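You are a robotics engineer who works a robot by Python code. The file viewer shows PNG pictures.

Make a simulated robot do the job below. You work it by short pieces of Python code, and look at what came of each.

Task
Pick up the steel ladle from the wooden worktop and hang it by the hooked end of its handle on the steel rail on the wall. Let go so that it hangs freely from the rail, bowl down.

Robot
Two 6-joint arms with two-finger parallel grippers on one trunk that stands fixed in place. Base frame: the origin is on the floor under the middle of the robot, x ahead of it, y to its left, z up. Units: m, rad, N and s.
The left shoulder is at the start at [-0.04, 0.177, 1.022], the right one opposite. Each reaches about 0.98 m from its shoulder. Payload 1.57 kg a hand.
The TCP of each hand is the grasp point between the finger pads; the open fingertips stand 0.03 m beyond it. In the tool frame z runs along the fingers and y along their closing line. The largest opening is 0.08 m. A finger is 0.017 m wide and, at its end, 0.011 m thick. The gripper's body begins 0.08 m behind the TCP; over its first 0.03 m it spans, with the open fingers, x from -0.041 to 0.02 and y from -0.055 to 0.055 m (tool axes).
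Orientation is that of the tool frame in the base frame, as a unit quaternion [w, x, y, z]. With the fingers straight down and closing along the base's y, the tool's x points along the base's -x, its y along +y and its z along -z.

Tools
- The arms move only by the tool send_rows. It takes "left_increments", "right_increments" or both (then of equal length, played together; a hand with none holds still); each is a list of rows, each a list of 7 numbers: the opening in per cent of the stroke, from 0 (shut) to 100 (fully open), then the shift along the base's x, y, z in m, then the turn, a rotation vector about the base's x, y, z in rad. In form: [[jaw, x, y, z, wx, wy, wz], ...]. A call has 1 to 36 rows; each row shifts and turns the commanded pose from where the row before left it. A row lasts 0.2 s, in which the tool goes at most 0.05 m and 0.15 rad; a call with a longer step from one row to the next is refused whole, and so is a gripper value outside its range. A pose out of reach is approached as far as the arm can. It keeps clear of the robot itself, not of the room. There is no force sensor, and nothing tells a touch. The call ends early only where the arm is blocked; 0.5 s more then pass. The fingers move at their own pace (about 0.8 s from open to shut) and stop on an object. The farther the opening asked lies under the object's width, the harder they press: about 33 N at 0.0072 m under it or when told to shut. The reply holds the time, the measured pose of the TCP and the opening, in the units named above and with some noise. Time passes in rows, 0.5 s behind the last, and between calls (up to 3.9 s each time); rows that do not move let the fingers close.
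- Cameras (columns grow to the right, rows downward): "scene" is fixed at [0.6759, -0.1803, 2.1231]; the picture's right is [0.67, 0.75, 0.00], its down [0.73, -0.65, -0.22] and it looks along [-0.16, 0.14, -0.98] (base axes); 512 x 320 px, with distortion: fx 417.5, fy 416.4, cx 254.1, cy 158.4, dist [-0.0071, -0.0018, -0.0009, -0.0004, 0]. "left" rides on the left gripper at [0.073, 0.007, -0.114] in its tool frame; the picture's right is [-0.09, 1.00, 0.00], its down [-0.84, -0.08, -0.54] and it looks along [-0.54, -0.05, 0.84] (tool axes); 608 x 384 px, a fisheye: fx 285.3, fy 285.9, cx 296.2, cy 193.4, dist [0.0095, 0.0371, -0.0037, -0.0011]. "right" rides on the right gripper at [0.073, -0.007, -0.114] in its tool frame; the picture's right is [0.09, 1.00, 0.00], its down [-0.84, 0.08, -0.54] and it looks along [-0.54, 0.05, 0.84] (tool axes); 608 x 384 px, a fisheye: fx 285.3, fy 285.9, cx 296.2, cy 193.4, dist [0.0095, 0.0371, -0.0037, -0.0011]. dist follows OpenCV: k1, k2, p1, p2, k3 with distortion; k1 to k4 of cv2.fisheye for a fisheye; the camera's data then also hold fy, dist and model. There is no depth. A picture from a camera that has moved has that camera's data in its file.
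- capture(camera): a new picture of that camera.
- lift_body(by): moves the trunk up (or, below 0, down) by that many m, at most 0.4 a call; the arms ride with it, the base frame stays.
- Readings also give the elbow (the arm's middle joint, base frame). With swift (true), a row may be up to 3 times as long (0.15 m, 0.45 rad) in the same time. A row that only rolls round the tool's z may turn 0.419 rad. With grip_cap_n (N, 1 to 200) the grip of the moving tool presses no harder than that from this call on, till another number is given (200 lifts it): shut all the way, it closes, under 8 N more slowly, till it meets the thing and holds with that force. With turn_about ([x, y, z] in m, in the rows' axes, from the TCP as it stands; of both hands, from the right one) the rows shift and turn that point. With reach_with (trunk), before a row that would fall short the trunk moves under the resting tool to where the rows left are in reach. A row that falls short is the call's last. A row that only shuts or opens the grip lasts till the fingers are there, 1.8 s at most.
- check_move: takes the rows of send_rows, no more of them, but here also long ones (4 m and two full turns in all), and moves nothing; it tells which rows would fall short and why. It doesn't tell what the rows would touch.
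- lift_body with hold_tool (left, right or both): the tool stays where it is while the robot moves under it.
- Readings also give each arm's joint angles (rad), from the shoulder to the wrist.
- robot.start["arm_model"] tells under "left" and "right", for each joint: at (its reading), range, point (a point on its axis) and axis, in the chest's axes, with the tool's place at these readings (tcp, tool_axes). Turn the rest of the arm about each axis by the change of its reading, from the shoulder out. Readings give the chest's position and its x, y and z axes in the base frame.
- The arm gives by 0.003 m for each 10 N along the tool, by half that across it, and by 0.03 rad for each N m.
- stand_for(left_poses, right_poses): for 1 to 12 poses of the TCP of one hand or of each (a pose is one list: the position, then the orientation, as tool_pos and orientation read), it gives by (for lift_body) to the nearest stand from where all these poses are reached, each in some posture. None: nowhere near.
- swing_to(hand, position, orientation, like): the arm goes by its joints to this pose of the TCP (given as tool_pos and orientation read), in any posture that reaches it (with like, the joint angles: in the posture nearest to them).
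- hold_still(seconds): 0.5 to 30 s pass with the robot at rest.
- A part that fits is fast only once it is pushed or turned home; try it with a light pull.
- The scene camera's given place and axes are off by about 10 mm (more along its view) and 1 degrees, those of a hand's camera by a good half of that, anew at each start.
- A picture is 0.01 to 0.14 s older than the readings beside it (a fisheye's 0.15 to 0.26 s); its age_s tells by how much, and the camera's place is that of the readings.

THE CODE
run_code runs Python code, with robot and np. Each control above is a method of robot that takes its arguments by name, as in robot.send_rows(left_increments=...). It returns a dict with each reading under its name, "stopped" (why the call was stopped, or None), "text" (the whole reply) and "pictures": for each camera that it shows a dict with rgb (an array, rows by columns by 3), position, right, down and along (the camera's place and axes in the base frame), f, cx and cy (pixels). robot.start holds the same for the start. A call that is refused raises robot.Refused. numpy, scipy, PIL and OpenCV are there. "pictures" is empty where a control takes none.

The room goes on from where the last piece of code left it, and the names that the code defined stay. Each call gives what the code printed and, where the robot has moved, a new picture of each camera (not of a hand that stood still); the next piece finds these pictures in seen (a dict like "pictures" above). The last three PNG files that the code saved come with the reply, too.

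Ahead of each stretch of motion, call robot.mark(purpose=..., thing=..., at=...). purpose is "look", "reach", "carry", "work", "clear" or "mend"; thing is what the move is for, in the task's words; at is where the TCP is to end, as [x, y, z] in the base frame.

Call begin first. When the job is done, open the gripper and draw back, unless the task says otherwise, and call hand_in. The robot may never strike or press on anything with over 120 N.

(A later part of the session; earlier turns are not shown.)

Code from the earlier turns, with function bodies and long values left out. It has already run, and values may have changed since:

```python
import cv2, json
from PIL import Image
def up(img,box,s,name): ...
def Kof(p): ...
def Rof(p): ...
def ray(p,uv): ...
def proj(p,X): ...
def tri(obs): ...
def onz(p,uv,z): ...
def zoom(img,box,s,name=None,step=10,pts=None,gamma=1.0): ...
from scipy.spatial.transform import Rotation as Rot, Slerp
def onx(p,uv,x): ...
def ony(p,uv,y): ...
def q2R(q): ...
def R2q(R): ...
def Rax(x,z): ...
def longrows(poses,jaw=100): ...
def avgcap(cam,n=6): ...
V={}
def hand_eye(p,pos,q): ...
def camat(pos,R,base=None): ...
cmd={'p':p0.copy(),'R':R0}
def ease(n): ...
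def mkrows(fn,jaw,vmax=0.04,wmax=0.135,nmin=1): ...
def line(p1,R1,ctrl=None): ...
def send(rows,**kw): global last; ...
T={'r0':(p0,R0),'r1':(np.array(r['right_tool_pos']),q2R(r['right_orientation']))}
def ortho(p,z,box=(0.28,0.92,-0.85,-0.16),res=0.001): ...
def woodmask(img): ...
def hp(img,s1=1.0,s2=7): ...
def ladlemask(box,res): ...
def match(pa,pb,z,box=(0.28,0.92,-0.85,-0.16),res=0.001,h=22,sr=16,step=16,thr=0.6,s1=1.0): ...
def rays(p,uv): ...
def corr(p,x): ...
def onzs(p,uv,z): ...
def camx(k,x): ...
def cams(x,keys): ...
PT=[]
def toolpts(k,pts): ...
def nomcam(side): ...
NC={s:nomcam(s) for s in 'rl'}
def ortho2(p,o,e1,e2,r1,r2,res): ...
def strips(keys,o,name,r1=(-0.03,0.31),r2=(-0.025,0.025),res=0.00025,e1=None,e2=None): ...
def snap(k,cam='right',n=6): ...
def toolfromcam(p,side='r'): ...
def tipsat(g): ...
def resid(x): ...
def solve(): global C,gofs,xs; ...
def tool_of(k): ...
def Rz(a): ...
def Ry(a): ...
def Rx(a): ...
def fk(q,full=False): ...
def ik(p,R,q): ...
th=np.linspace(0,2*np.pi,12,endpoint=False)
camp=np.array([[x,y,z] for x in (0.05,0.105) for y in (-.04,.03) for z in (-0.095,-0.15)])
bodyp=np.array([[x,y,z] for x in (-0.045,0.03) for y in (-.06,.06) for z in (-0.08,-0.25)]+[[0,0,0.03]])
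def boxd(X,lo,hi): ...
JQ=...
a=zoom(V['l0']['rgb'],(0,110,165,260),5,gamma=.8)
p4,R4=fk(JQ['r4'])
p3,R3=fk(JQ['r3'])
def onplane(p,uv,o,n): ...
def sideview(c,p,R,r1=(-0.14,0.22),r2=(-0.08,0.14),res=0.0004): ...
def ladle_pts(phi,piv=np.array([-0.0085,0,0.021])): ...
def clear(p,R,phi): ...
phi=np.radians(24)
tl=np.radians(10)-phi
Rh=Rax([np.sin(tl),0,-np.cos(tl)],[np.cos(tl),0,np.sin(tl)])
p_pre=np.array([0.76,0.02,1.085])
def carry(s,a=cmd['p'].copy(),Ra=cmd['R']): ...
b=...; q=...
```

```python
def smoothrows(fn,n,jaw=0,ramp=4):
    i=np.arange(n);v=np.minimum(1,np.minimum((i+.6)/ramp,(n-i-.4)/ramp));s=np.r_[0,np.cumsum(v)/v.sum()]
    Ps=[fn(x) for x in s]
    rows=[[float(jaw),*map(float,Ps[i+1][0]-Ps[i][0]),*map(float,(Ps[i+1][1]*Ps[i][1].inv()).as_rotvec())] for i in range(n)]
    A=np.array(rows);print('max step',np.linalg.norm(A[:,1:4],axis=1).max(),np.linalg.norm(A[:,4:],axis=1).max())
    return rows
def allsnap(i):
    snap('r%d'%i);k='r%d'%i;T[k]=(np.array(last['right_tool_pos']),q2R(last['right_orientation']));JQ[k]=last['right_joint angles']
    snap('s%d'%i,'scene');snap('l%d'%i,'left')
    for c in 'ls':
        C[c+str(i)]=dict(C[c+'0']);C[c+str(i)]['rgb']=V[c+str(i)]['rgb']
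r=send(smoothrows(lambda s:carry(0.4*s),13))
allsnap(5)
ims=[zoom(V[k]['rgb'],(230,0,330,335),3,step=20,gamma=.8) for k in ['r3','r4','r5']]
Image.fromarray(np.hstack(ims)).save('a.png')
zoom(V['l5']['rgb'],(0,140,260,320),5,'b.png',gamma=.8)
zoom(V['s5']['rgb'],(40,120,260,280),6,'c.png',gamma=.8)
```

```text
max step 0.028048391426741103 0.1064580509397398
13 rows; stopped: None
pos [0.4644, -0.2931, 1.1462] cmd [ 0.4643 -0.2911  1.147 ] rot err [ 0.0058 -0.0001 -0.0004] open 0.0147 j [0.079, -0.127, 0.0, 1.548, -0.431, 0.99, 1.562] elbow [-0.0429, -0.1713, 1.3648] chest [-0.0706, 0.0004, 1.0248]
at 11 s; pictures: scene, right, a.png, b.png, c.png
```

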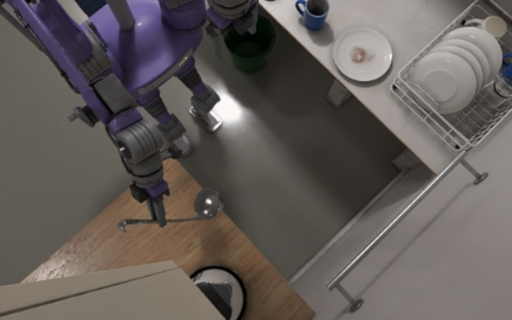

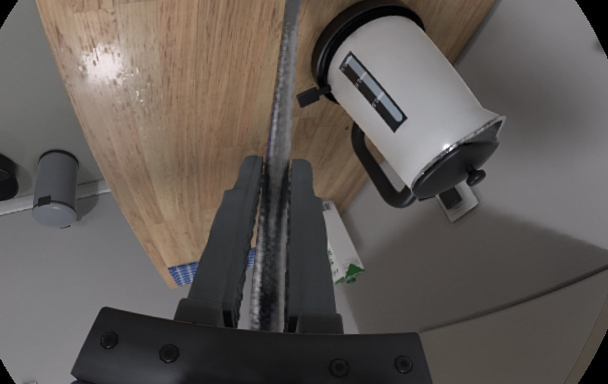

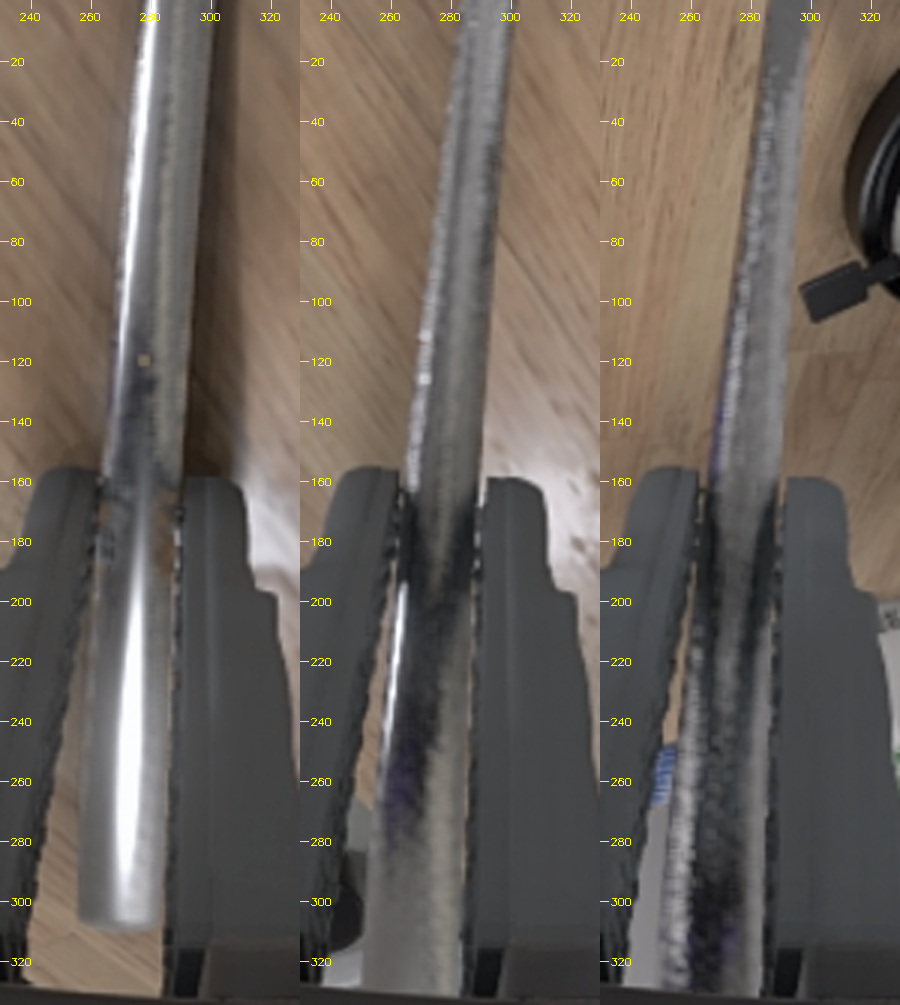

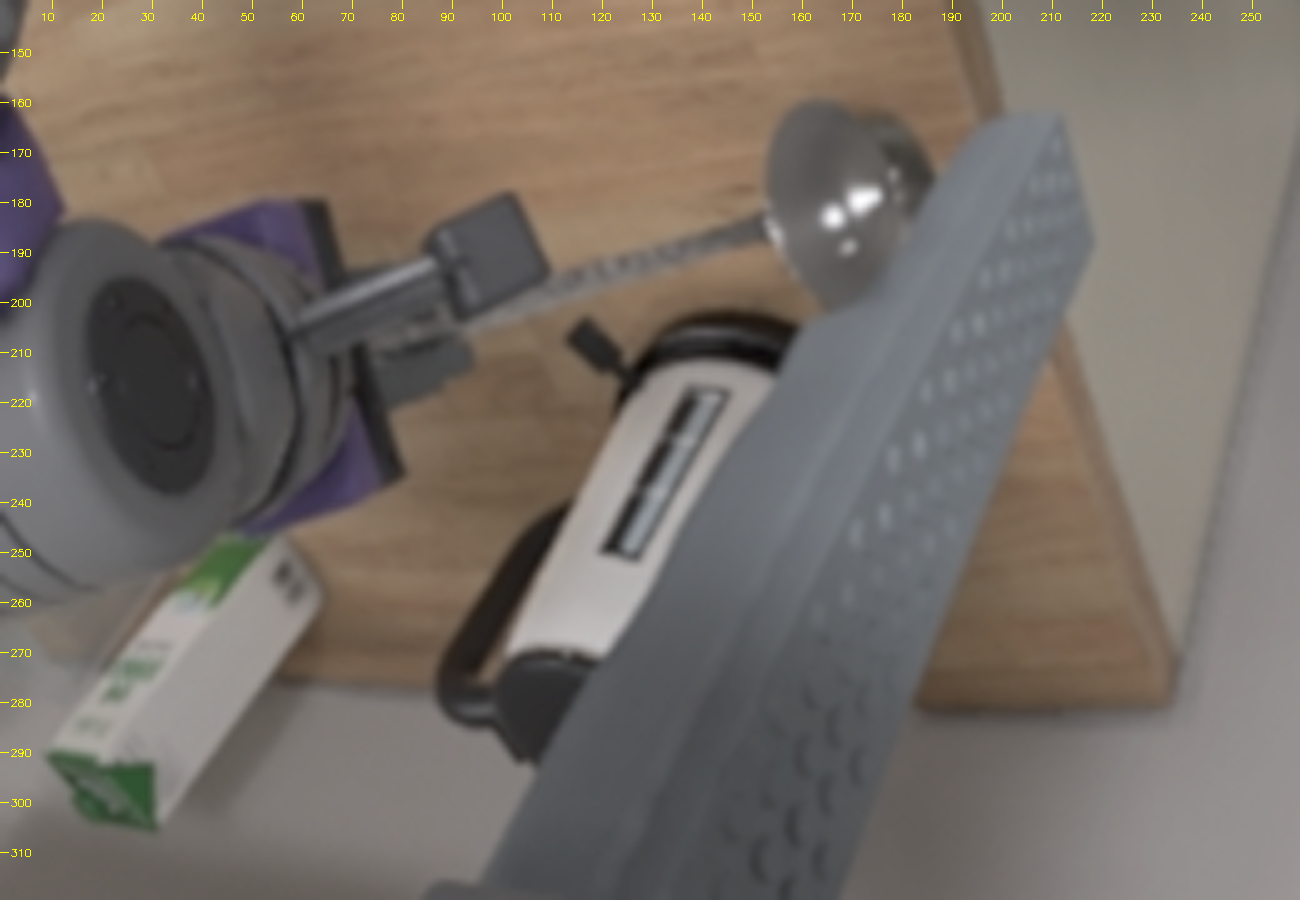

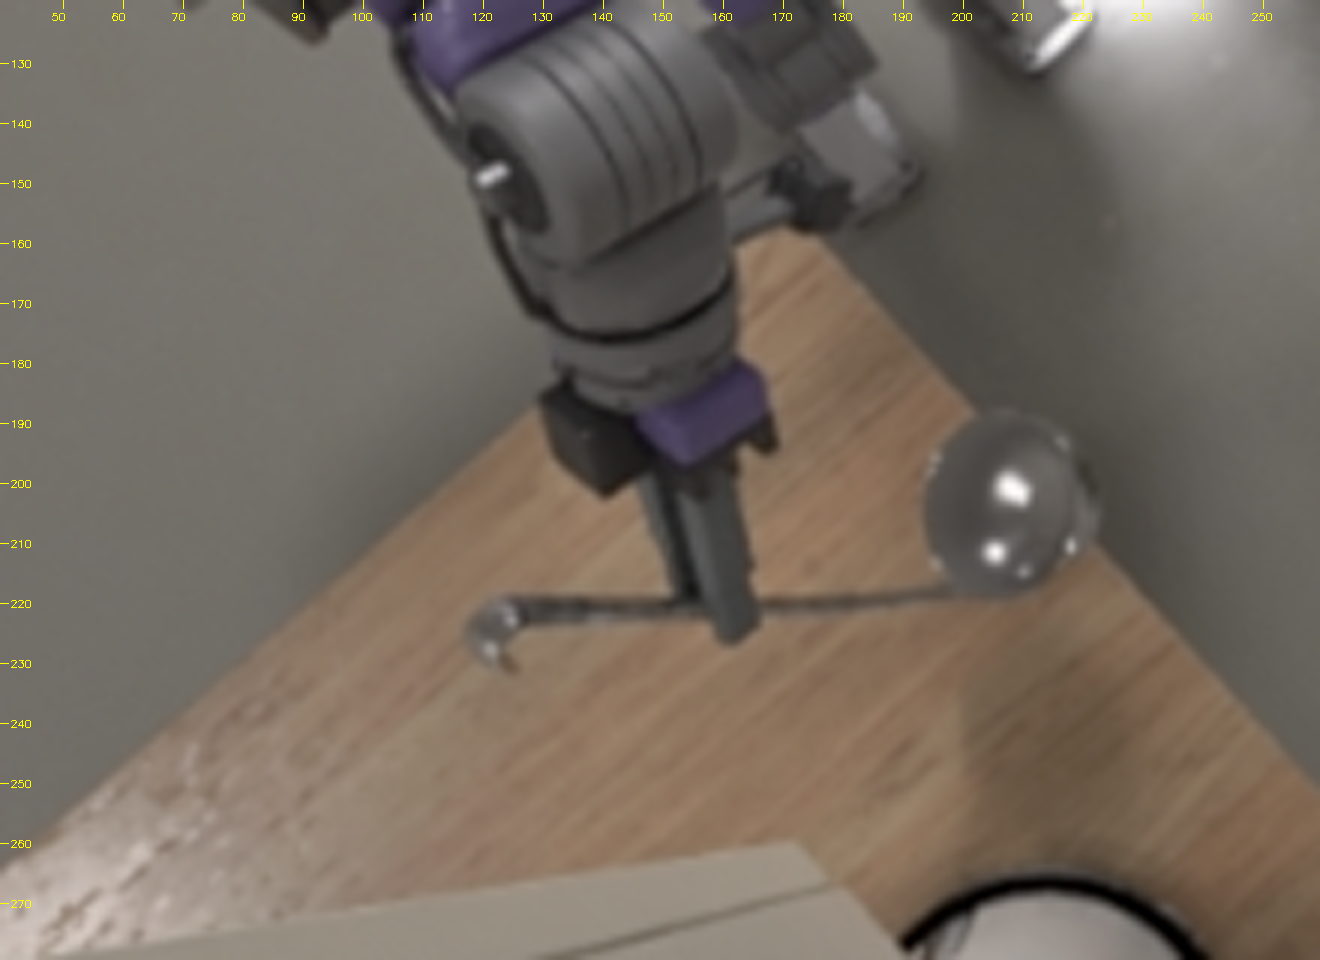

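```python
p5,R5=fk(JQ['r5']);print(p5,T['r5'][0])
v=C['s5']['position']-p5;print('view in tool',R5.inv().apply(v/np.linalg.norm(v)))
X=tri([(C['s5'],(200,218)),(C['l5'],(153.5,184.5))]);print(X,R5.inv().apply(X[0]-p5))
Image.fromarray(sideview(C['s5'],p5,R5,res=0.00025)).save('a.png')
zoom(V['s5']['rgb'],(110,210,150,240),25,'b.png',step=5,gamma=.8)
```

```text
[ 0.4627 -0.2918  1.1463] [ 0.4644 -0.2931  1.1462]
view in tool [-0.31    0.5937 -0.7426]
(array([ 0.5164, -0.2341,  1.0021]), [0.0025, 0.0025]) [0.1145 0.0012 0.1178]
at 11 s; pictures: a.png, b.png
```

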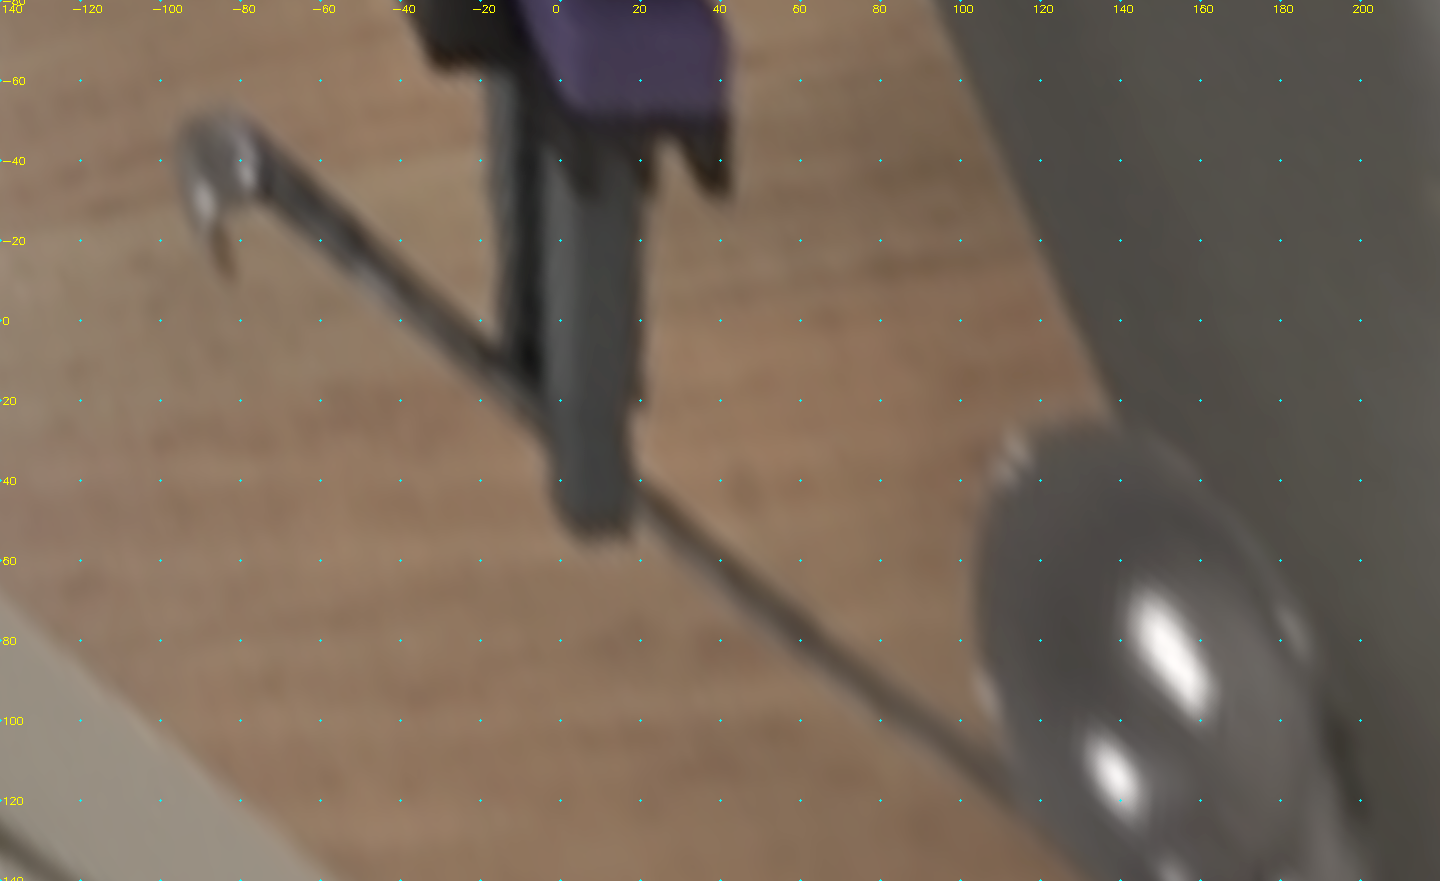

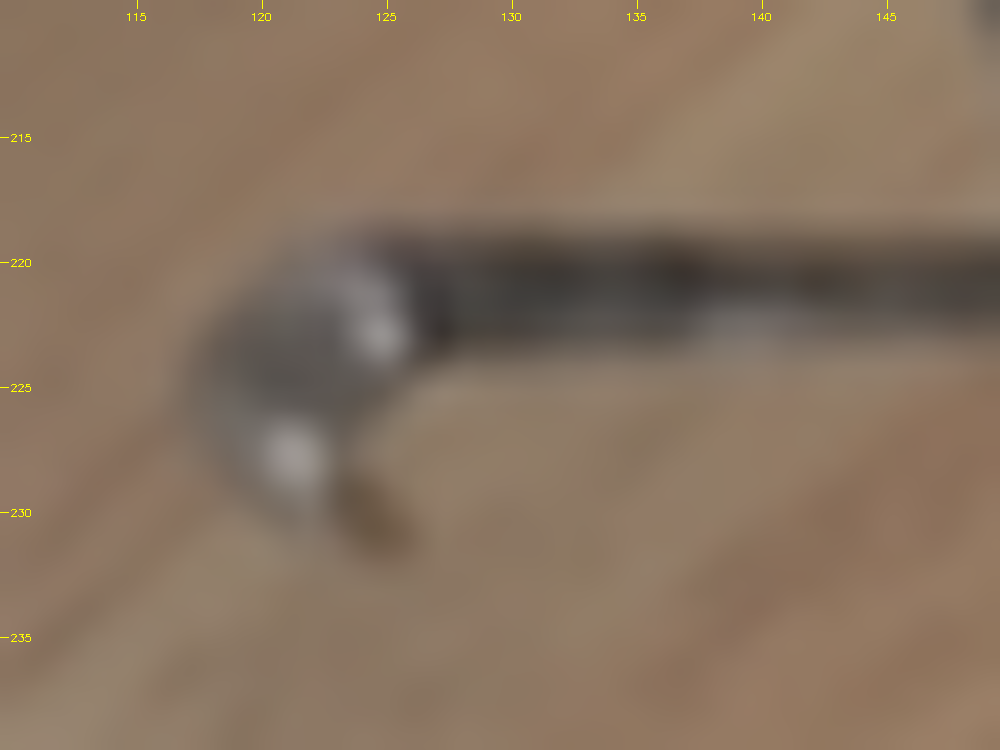

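```python
phi=np.radians(40);piv=np.array([-0.0085,0,0.019])
def lad(u,w,phi_=None,y=0):
    f=phi if phi_ is None else phi_
    return piv+u*np.array([np.cos(f),0,np.sin(f)])+w*np.array([-np.sin(f),0,np.cos(f)])+np.array([0,y,0])
tl=np.radians(10)-phi;Rh=Rax([np.sin(tl),0,-np.cos(tl)],[np.cos(tl),0,np.sin(tl)])
rail=np.array([0.847,0.02,1.1497])
p_in=rail-Rh.apply(lad(-0.058,0.0095));p_end=rail-Rh.apply(lad(-0.091,0.0095));p_pre=p_in+[-0.05,0,0.003];print(p_in,p_end,p_pre)
def carry2(s,a=cmd['p'].copy(),Ra=cmd['R']):
    c1=a+[0.02,0.17,0.035];c2=p_pre+[-0.2,-0.01,0.04]
    p=(1-s)**3*a+3*s*(1-s)**2*c1+3*s*s*(1-s)*c2+s**3*p_pre
    return p,Rot.from_rotvec((Rh*Ra.inv()).as_rotvec()*s)*Ra
q=np.array(JQ['r5'])
for s in np.linspace(0,1,11):
    p,R=carry2(s);q=ik(p,R,q)
    print(round(s,2),p.round(3),q.round(2),clear(p,R,phi).round(3),clear(p,R,np.radians(60)).round(3),'tilt',np.degrees(np.arcsin(-R.apply([np.cos(phi),0,np.sin(phi)])[2])).round(),fk(q,True)[2][1:].round(2).tolist())
rows=smoothrows(carry2,19)
print(robot.check_move(right_increments=rows+longrows([(p_pre,Rh),(p_in,Rh),(p_end,Rh)],0))['text'])
```

```text
[0.827  0.02   1.0931] [0.8327 0.02   1.0606] [0.777  0.02   1.0961]
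0.0 [ 0.464 -0.291  1.147] [ 0.07 -0.12  0.    1.55 -0.44  0.99  1.57] [0.107 0.056 0.15  0.37 ] [0.066 0.034 0.15  0.348] tilt 58.0 [[0.27, -0.2, 1.34], [0.37, -0.2, 1.33]]
0.1 [ 0.472 -0.241  1.155] [-0.06 -0.14  0.    1.55 -0.54  0.98  1.6 ] [0.136 0.061 0.157 0.37 ] [0.087 0.041 0.157 0.341] tilt 61.0 [[0.26, -0.16, 1.34], [0.36, -0.15, 1.33]]
0.2 [ 0.485 -0.194  1.159] [-0.18 -0.13  0.    1.56 -0.63  0.98  1.61] [0.137 0.077 0.166 0.364] [0.11  0.044 0.181 0.329] tilt 64.0 [[0.27, -0.13, 1.33], [0.36, -0.11, 1.32]]
0.3 [ 0.503 -0.151  1.159] [-0.28 -0.08  0.    1.59 -0.71  0.97  1.6 ] [0.143 0.101 0.167 0.353] [0.131 0.058 0.189 0.312] tilt 67.0 [[0.27, -0.1, 1.32], [0.37, -0.07, 1.31]]
0.4 [ 0.525 -0.111  1.156] [-0.35 -0.02  0.    1.63 -0.77  0.95  1.55] [0.155 0.123 0.185 0.336] [0.153 0.08  0.208 0.29 ] tilt 70.0 [[0.28, -0.07, 1.31], [0.38, -0.04, 1.3]]
0.5 [ 0.553 -0.076  1.15 ] [-0.39  0.06  0.    1.66 -0.81  0.91  1.48] [0.171 0.139 0.215 0.311] [0.172 0.104 0.235 0.262] tilt 73.0 [[0.3, -0.05, 1.3], [0.39, -0.01, 1.29]]
0.6 [ 0.586 -0.045  1.141] [-0.41  0.15  0.    1.69 -0.83  0.85  1.38] [0.191 0.152 0.25  0.281] [0.19  0.126 0.264 0.227] tilt 76.0 [[0.33, -0.03, 1.28], [0.42, 0.01, 1.27]]
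0.7 [ 0.625 -0.019  1.131] [-0.41  0.26  0.    1.71 -0.83  0.78  1.26] [0.214 0.162 0.277 0.244] [0.207 0.145 0.277 0.187] tilt 78.0 [[0.36, -0.02, 1.27], [0.45, 0.02, 1.26]]
0.8 [0.67 0.   1.12] [-0.39  0.38  0.    1.71 -0.8   0.69  1.11] [0.21  0.168 0.294 0.2  ] [0.21  0.155 0.294 0.141] tilt 80.0 [[0.39, -0.01, 1.25], [0.49, 0.03, 1.24]]
0.9 [0.72  0.013 1.108] [-0.36  0.52  0.    1.68 -0.74  0.6   0.93] [0.211 0.167 0.288 0.148] [0.211 0.161 0.288 0.087] tilt 80.0 [[0.44, -0.01, 1.23], [0.53, 0.03, 1.22]]
1.0 [0.777 0.02  1.096] [-0.31  0.69  0.    1.61 -0.62  0.51  0.68] [0.215 0.162 0.279 0.088] [0.215 0.162 0.279 0.027] tilt 80.0 [[0.49, -0.01, 1.22], [0.59, 0.02, 1.21]]
max step 0.03472781312984605 0.0928426218037584
every row is in reach
at 11 s; pictures: scene
```

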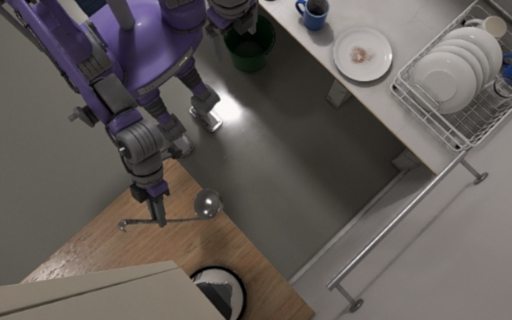

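```python
rail=np.array([0.847,-0.015,1.1497])
p_in=rail-Rh.apply(lad(-0.058,0.0095));p_end=rail-Rh.apply(lad(-0.091,0.0095));p_pre=p_in+[-0.05,0,0.003]
Lp=np.array([[0.343+dx,0.069+dy,1.327+dz] for dx in (-.01,.01) for dy,dz in [(-.051,0),(-.055,.04),(-.06,.08),(-.06,.11)]]+[[0.384,0.014,1.437],[0.27,0.05,1.45]])
def segd(a,b,X):
    t=np.clip((X-a)@(b-a)/((b-a)@(b-a)),0,1);return np.linalg.norm(X-a-t[:,None]*(b-a),axis=1).min()
def carry2(s,a=cmd['p'].copy(),Ra=cmd['R']):
    c1=a+[0.045,0.13,0.0];c2=p_pre+[-0.17,-0.035,0.005]
    p=(1-s)**3*a+3*s*(1-s)**2*c1+3*s*s*(1-s)*c2+s**3*p_pre
    return p,Rot.from_rotvec((Rh*Ra.inv()).as_rotvec()*s)*Ra
q=np.array(JQ['r5'])
for s in np.linspace(0,1,11):
    p,R=carry2(s);q=ik(p,R,q);J=fk(q,True)[2]
    print(round(s,2),p.round(3),q.round(2),clear(p,R,phi).round(3),clear(p,R,np.radians(60)).round(3),'left gap',round(min(segd(J[0],J[1],Lp),segd(J[1],J[2],Lp),segd(J[2],p,Lp)),3))
rows=smoothrows(carry2,18)
print(robot.check_move(right_increments=rows+longrows([(p_pre,Rh),(p_in,Rh),(p_end,Rh)],0))['text'])
```

```text
0.0 [ 0.464 -0.291  1.147] [ 0.07 -0.12  0.    1.55 -0.44  0.99  1.57] [0.107 0.056 0.15  0.37 ] [0.066 0.034 0.15  0.348] left gap 0.218
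0.1 [ 0.479 -0.253  1.146] [-0.03 -0.12  0.    1.58 -0.52  0.97  1.57] [0.123 0.05  0.154 0.363] [0.074 0.031 0.154 0.335] left gap 0.184
0.2 [ 0.498 -0.216  1.142] [-0.12 -0.09  0.    1.61 -0.6   0.95  1.55] [0.114 0.051 0.17  0.352] [0.086 0.027 0.172 0.317] left gap 0.152
0.3 [ 0.52  -0.181  1.137] [-0.19 -0.05  0.    1.66 -0.66  0.92  1.52] [0.107 0.063 0.165 0.337] [0.097 0.025 0.18  0.296] left gap 0.127
0.4 [ 0.545 -0.148  1.13 ] [-0.25  0.02  0.    1.7  -0.71  0.88  1.46] [0.109 0.079 0.176 0.317] [0.111 0.035 0.193 0.271] left gap 0.111
0.5 [ 0.574 -0.117  1.123] [-0.28  0.09  0.    1.73 -0.74  0.83  1.38] [0.12  0.089 0.2   0.291] [0.126 0.056 0.214 0.241] left gap 0.104
0.6 [ 0.606 -0.09   1.116] [-0.3   0.18  0.    1.76 -0.76  0.78  1.28] [0.139 0.101 0.228 0.261] [0.143 0.077 0.241 0.207] left gap 0.105
0.7 [ 0.643 -0.065  1.109] [-0.31  0.28  0.    1.77 -0.76  0.71  1.16] [0.163 0.112 0.255 0.226] [0.161 0.094 0.255 0.169] left gap 0.109
0.8 [ 0.684 -0.045  1.103] [-0.3   0.38  0.    1.75 -0.72  0.63  1.01] [0.162 0.121 0.261 0.186] [0.162 0.108 0.261 0.127] left gap 0.111
0.9 [ 0.728 -0.028  1.099] [-0.29  0.51  0.    1.71 -0.65  0.56  0.82] [0.169 0.125 0.252 0.14 ] [0.169 0.119 0.252 0.079] left gap 0.117
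1.0 [ 0.777 -0.015  1.096] [-0.26  0.65  0.    1.63 -0.53  0.48  0.59] [0.18  0.127 0.246 0.088] [0.18  0.128 0.246 0.027] left gap 0.128
max step 0.03326734871478397 0.09938083460683993
every row is in reach
at 11 s; pictures: scene
```

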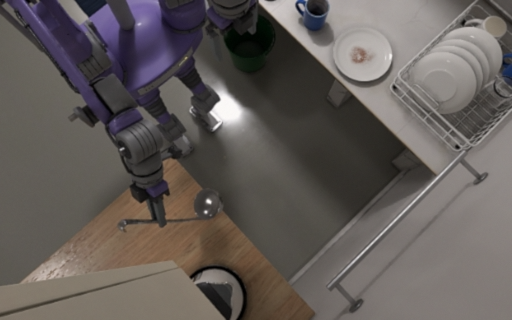

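```python
robot.mark(purpose='carry',thing='steel ladle',at=[float(v) for v in p_end])
r=send(rows)
allsnap(6)
zoom(V['r6']['rgb'],(0,0,608,384),2.5,'a.png',step=50,gamma=.8)
zoom(V['l6']['rgb'],(190,230,350,370),8,'b.png',gamma=.8)
zoom(V['s6']['rgb'],(270,190,400,310),9,'c.png',gamma=.8)
```

```text
18 rows; stopped: None
pos [0.7783, -0.0158, 1.0938] cmd [ 0.777  -0.015   1.0961] rot err [ 0.001  -0.0028 -0.0017] open 0.0147 j [-0.258, 0.651, 0.0, 1.635, -0.531, 0.48, 0.586] elbow [0.1893, -0.1248, 1.2696] chest [-0.0707, 0.0003, 1.0248]
at 15 s; pictures: scene, right, a.png, b.png, c.png
```

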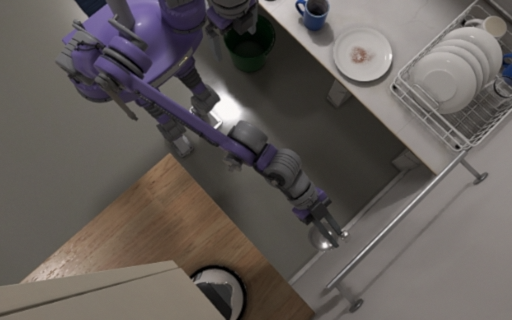

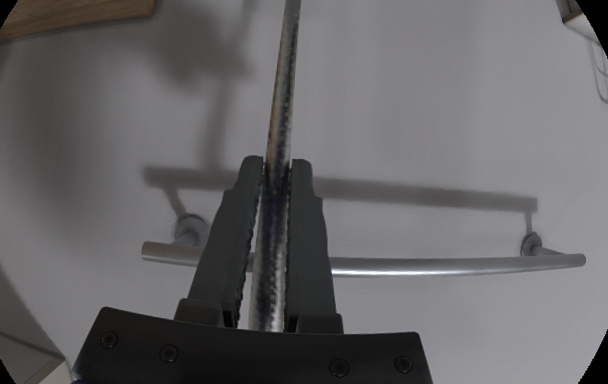

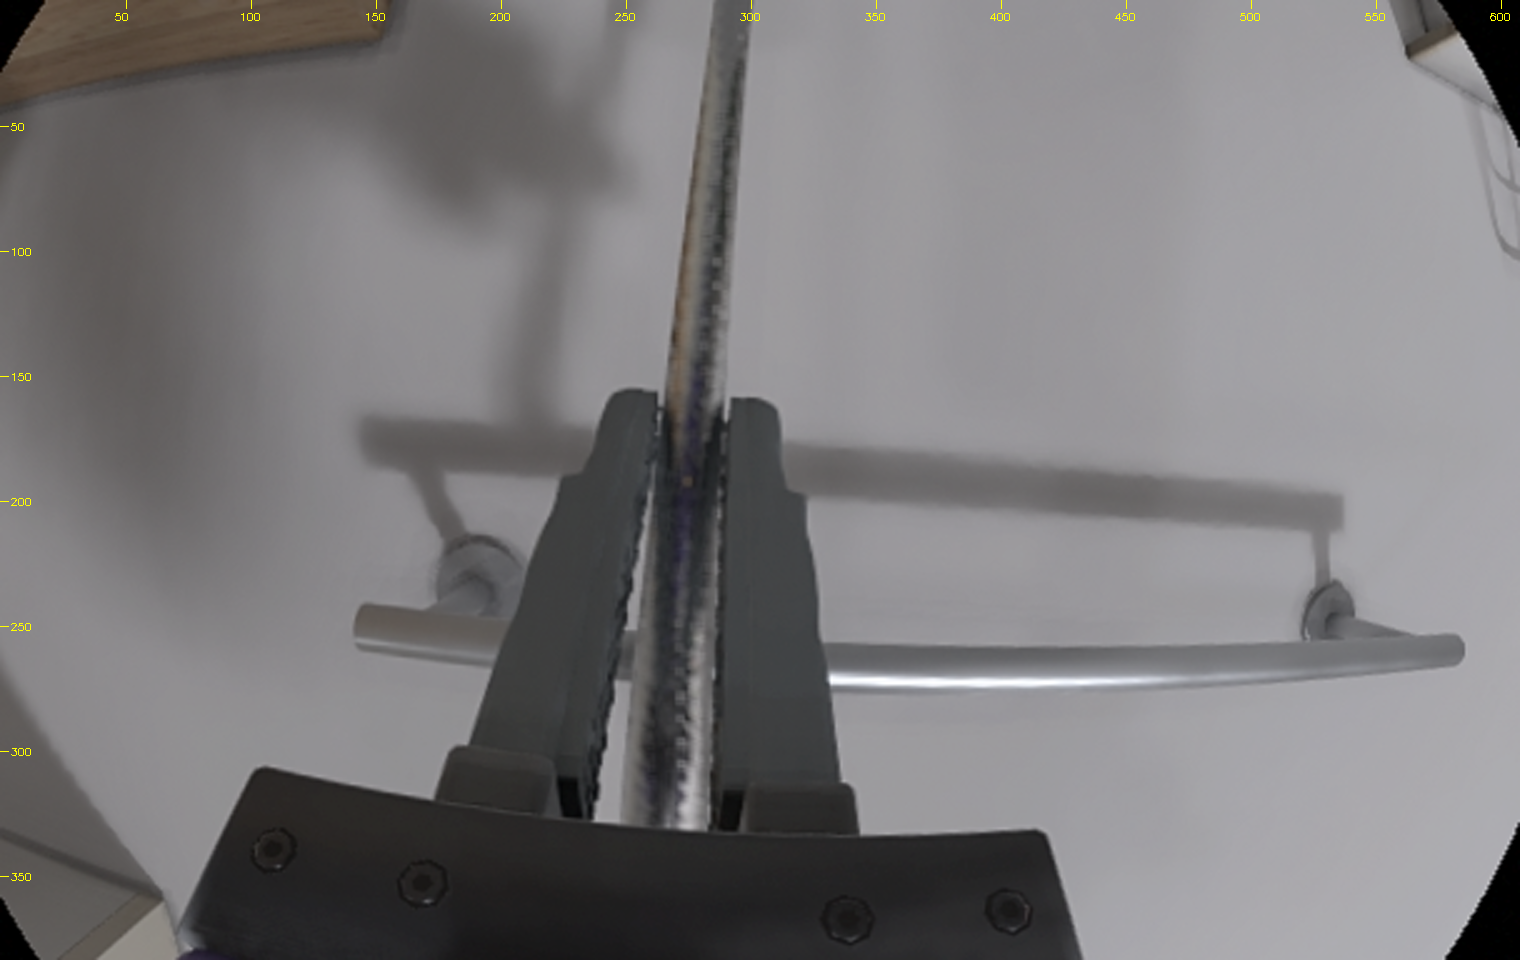

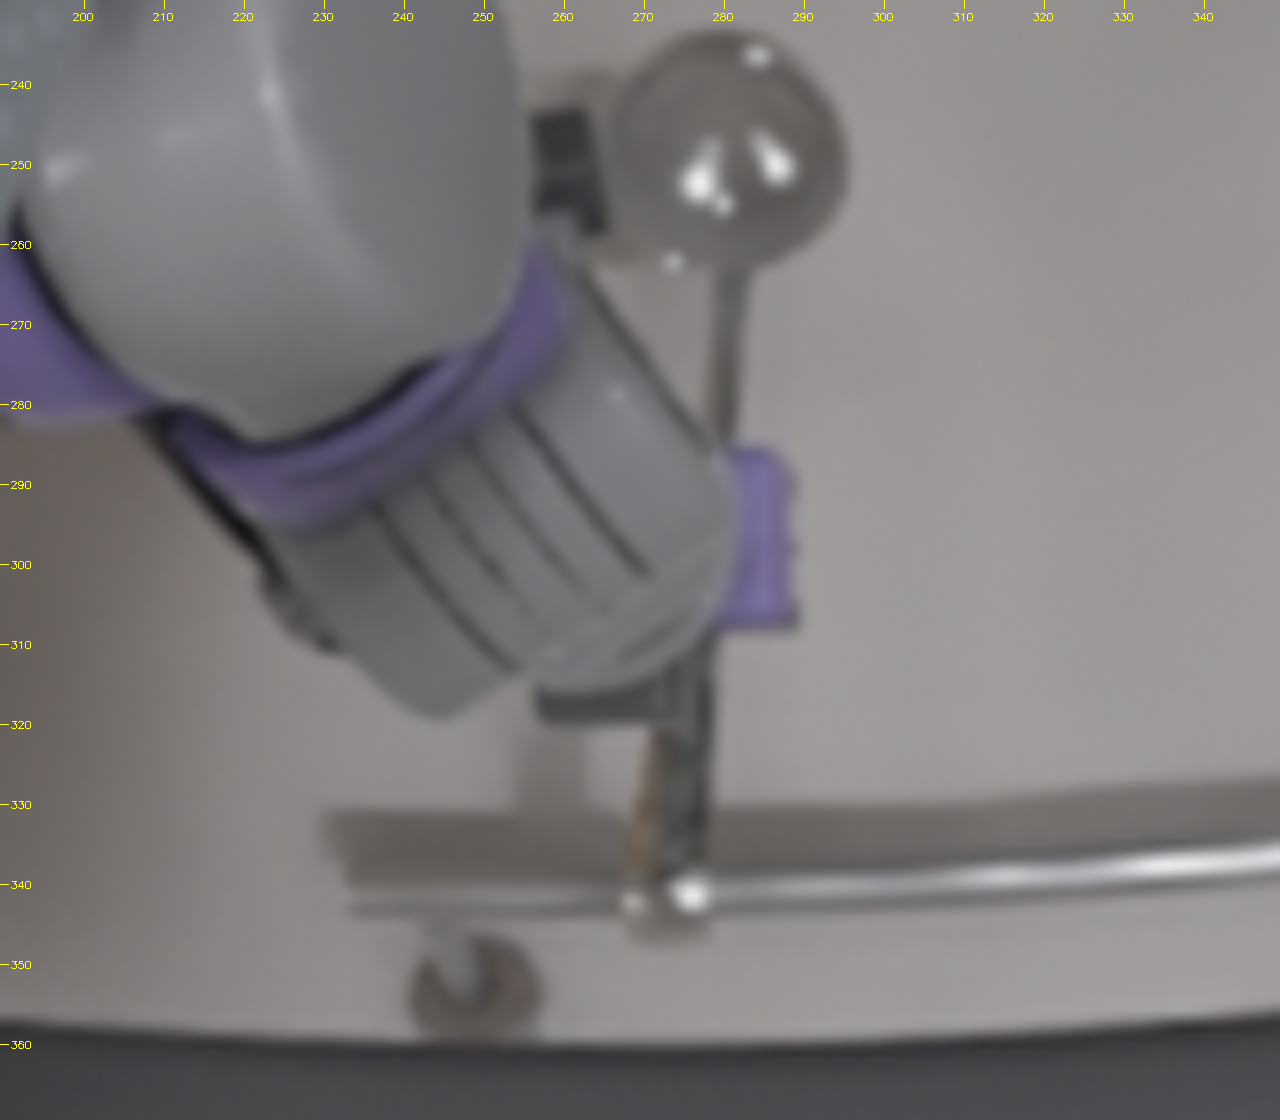

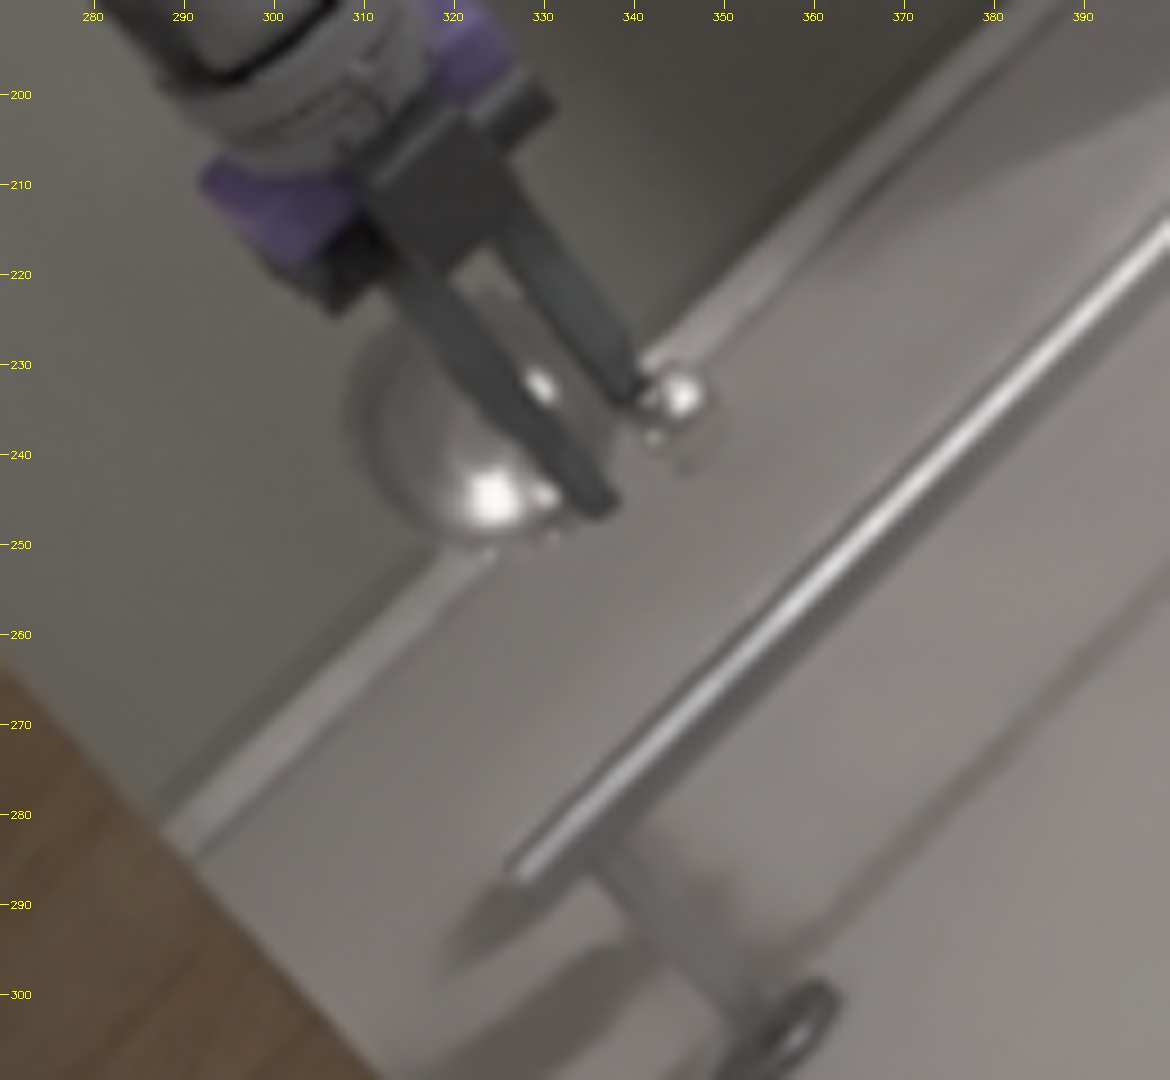

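```python
p6,R6=fk(JQ['r6']);print(p6,(R6*Rh.inv()).as_rotvec(),toolfromcam(V['r6'])[0],(toolfromcam(V['r6'])[1]*Rh.inv()).as_rotvec())
a=zoom(V['r6']['rgb'],(130,205,220,275),8,step=10,gamma=.8);b=zoom(V['r6']['rgb'],(505,220,595,290),8,step=10,gamma=.8)
Image.fromarray(np.hstack([a,b])).save('a.png')
snap('s6','scene',n=16);C['s6']['rgb']=V['s6']['rgb']
im=V['s6']['rgb'].astype(float);im2=np.clip((im-60)*2.6,0,255).astype(np.uint8)
zoom(im2,(325,220,370,265),22,'b.png',step=5)
im=V['l6']['rgb'].astype(float);im2=np.clip((im-40)*2,0,255).astype(np.uint8)
zoom(im2,(255,315,295,355),22,'c.png',step=5)
c6=corr(V['r6'],xs[:6])
print([proj(c6,tri([(C[k],uv) for k,uv in ob])[0]) for ob in PT])
```

```text
[ 0.7778 -0.0169  1.0951] [ 0.001  -0.0016 -0.0004] [ 0.7796 -0.0162  1.0945] [-0.0002 -0.001   0.0015]
[array([[142.5663, 250.8848]]), array([[582.1035, 264.4909]]), array([[191.836 , 236.8163]]), array([[530.707 , 251.1838]])]
at 15 s; pictures: a.png, b.png, c.png
```

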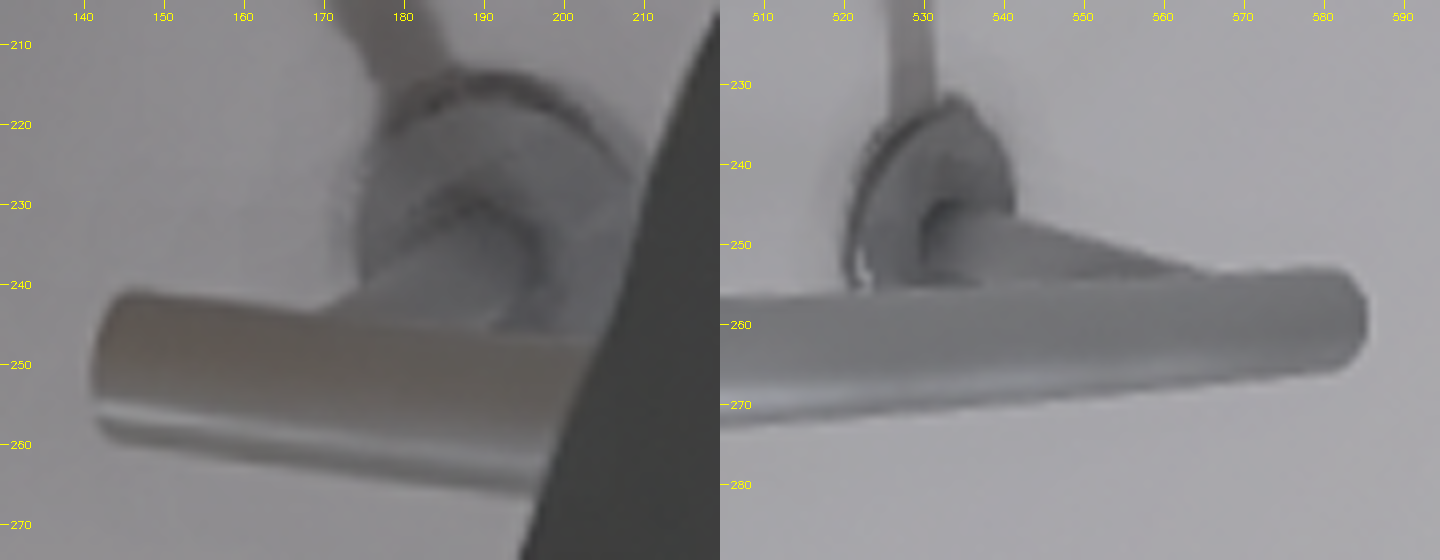

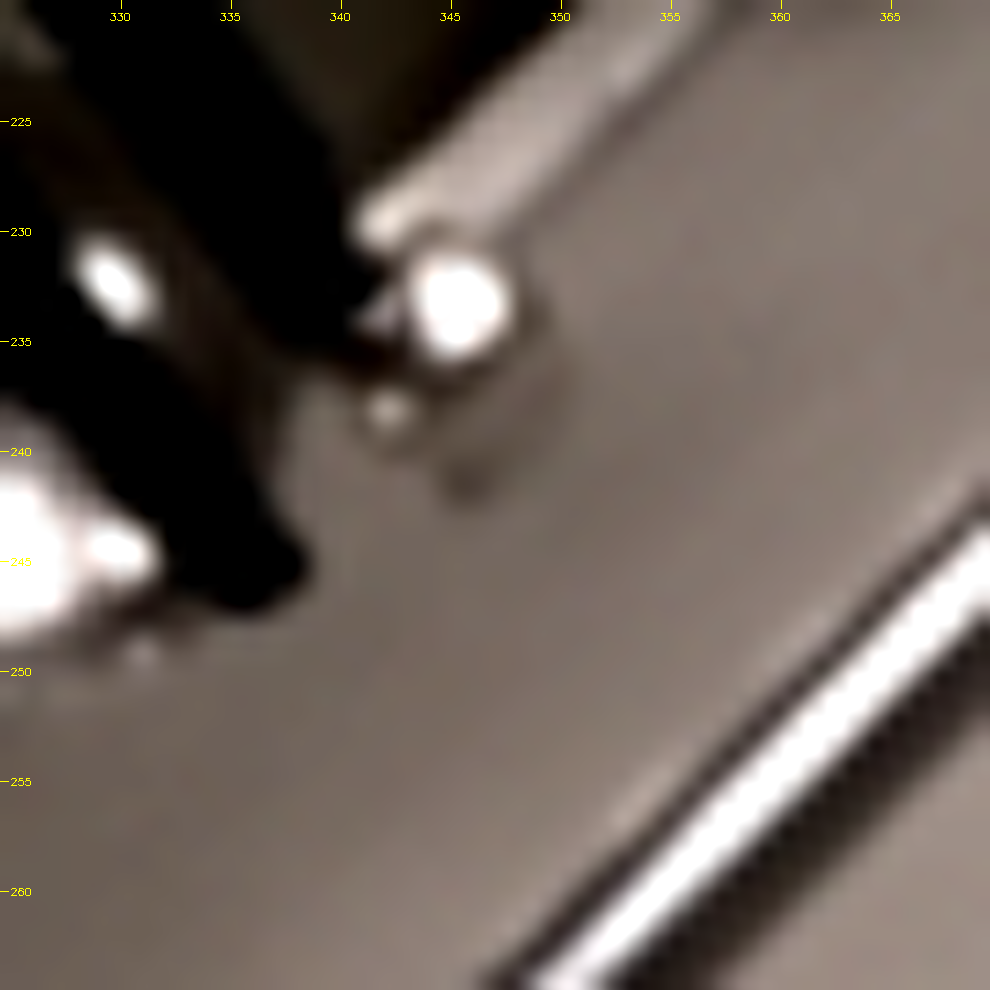

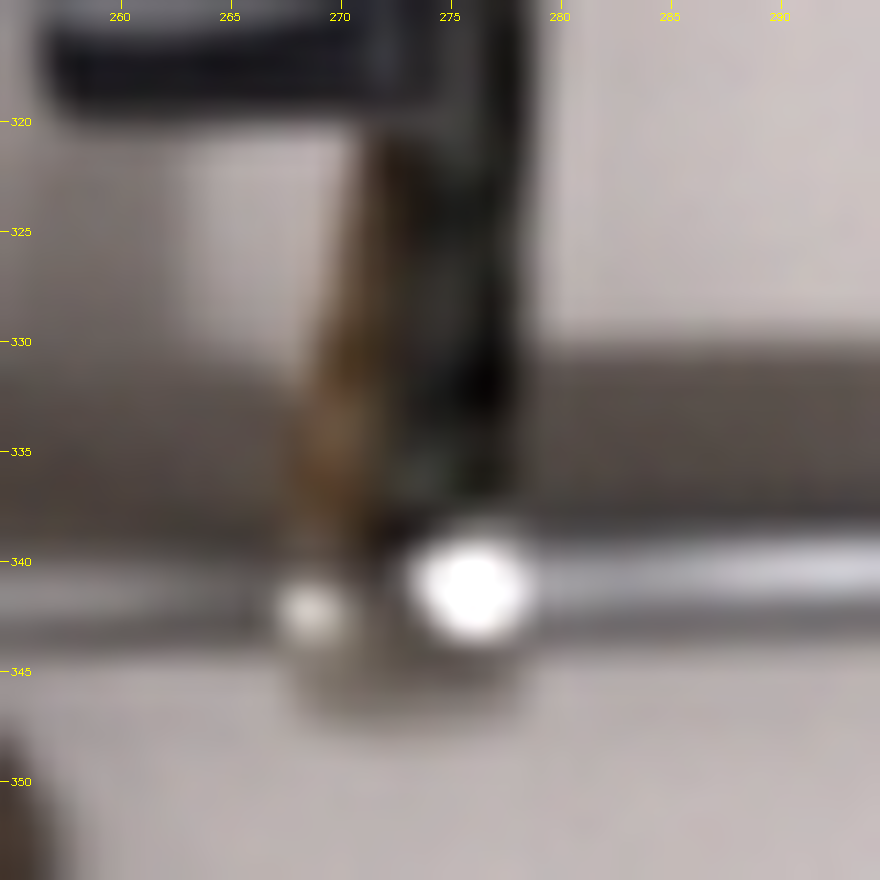

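```python
# use joint-based pose for r6
def setcam(k):
    p,R=fk(JQ[k]);Mx=R.as_matrix();V[k]=dict(V[k]);V[k]['position']=p+Mx@NC['r']['position'];V[k]['right'],V[k]['down'],V[k]['along']=(Mx@Rof(NC['r'])).T
print([ (fk(JQ[k])[0]-toolfromcam(V[k])[0]).round(4) for k in JQ if k in V])
PT[0].append(('r6',(143.8,250.4)));PT[1].append(('r6',(581.5,259.6)));PT[2].append(('r6',(191.5,236.5)));PT[3].append(('r6',(532,249.5)))
pk=['r0','r1','l0','r2','r6']
solve()
def fixC():
    for k in V:
        if k[0] in 'ls' and k[1:]!='0': C[k]=dict(C[k[0]+'0']);C[k]['rgb']=V[k]['rgb']
fixC()
E=[tri([(C[k],uv) for k,uv in ob])[0] for ob in PT]
t6,Rt6=tool_of('r6');print('tool',t6,(Rt6*Rh.inv()).as_rotvec())
rc_=E[0]+(E[1]-E[0])*((t6[1]-E[0][1])/(E[1][1]-E[0][1]));print('rail here',rc_,'in tool',Rt6.inv().apply(rc_-t6))
# rail radius from edges
ax=(E[1]-E[0])/np.linalg.norm(E[1]-E[0])
for uv in [(150,241.3),(150,260.3),(190,246),(190,265.3),(510,256.5),(510,272.7),(575,253.3),(575,266.6)]:
    o,d=ray(C['r6'],uv);n=np.cross(d,ax);n/=np.linalg.norm(n);print(uv,round((E[0]-o)@n,4))
def tolad(X,t,R,f=None):
    f=phi if f is None else f
    v=R.inv().apply(X-t)-piv;return np.array([v@[np.cos(f),0,np.sin(f)],v[1],v@[-np.sin(f),0,np.cos(f)]])
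for nm,ob in [('hook top',[('s6',(345.5,236.3)),('l6',(273,347))]),('neck',[('s6',(331,247)),('l6',(281,263))])]:
    X,e=tri([(C[k],uv) for k,uv in ob]);print(nm,X,e,tolad(X,t6,Rt6))
n6=Rt6.as_matrix()[:,1]
for nm,k,uv in [('hook top','l6',(273,347.2)),('neck','l6',(281,263)),('far rim','l6',(280,233)),('hook back','s6',(348.3,240)),('hook front','s6',(342,233))]:
    print(nm,ray(C[k],uv)[1])
print('rail lad',tolad(rc_,t6,Rt6))
def hookline(f=None):
    pts=[]
    for y in (-0.0095,0.0095):
        for u in np.linspace(-0.09,-0.02,8): pts.append(lad(u,0,f,y))
        for t_ in np.linspace(0,np.pi,9): pts.append(lad(-0.090-0.0105*np.sin(t_),0.0105-0.0105*np.cos(t_),f,y))
        pts.append(lad(-0.077,0.023,f,y))
    for u in np.linspace(0,0.156,8): pts.append(lad(u,0,f,0))
    return np.array(pts)
H=t6+Rt6.apply(hookline())
im=np.clip((V['s6']['rgb'].astype(float)-50)*2,0,255).astype(np.uint8)
zoom(im,(320,220,370,265),20,'a.png',step=5,pts=proj(C['s6'],np.vstack([H,t6+Rt6.apply(tipsat(0.0147)),t6+Rt6.apply(tipsat(0.0367)),[rc_+ax*s for s in np.linspace(-.05,.05,11)]])))
zoom(V['l6']['rgb'],(240,225,310,355),8,'b.png',step=10,gamma=.8,pts=proj(C['l6'],np.vstack([H,[rc_+ax*s for s in np.linspace(-.05,.05,11)]])))
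```

```text
[array([-0.0015,  0.0001, -0.    ]), array([-0.0006,  0.0007, -0.0006]), array([-0.0001,  0.0007, -0.0002]), array([-0.0009, -0.0001, -0.0009]), array([-0.0008, -0.0008, -0.0006]), array([-0.0022,  0.0009,  0.0003]), array([-0.0018, -0.0007,  0.0006])]
cost 215.64861551955184 gofs 0.001577002463388671
r [ 0.0108 -0.0048 -0.0018 -0.0068  0.0036 -0.003 ] [0.0004 0.0004 0.0009 0.0019 0.0023 0.0026]
l [ 0.0042 -0.0025  0.0122  0.0068 -0.006   0.0038]
s [-0.0023  0.0009  0.0087 -0.004   0.0038  0.0154]
z 0.9092178997022414 0.0012816599178163157
[[-0.0004  0.0002 -0.      0.0003 -0.0015  0.0013]
 [ 0.0001 -0.0005  0.0015  0.0007 -0.0014 -0.0017]
 [ 0.0002 -0.0001 -0.0001  0.0007 -0.0006  0.0007]
 [-0.0003  0.0002 -0.0007 -0.0014  0.0019 -0.0097]
 [-0.0001  0.0001 -0.     -0.0005 -0.0005  0.0028]]
(array([ 0.8482, -0.1195,  1.1489]), [0.0006, 0.0009, 0.0004])
(array([0.8486, 0.3435, 1.148 ]), [0.0011, 0.0018, 0.0012])
(array([ 0.916 , -0.099 ,  1.1493]), [0.0002, 0.0006, 0.0005])
(array([0.9153, 0.3193, 1.1486]), [0.0007, 0.0013, 0.0016, 0.0012])
tool [ 0.7796 -0.0164  1.0946] [ 0.0027 -0.0014  0.0012]
rail here [ 0.8483 -0.0164  1.1487] in tool [-0.0811  0.0001  0.0326]
(150, 241.3) 0.0079
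(150, 260.3) -0.0071
(190, 246) 0.008
(190, 265.3) -0.0068
(510, 256.5) 0.0088
(510, 272.7) -0.0069
(575, 253.3) 0.009
(575, 266.6) -0.0064
hook top [ 0.7895 -0.0173  1.1951] [0.0008, 0.0008] [-0.1028 -0.0006  0.0073]
neck [ 0.8165 -0.0186  0.9348] [0.0036, 0.0036] [ 0.1581 -0.0026 -0.0116]
hook top [ 0.8761 -0.1657 -0.4527]
neck [ 0.7121 -0.126  -0.6907]
far rim [ 0.6357 -0.1226 -0.7622]
hook back [ 0.133   0.1722 -0.976 ]
hook front [ 0.1123  0.1733 -0.9785]
rail lad [-0.0469  0.0001  0.0571]
at 15 s; pictures: a.png, b.png
```

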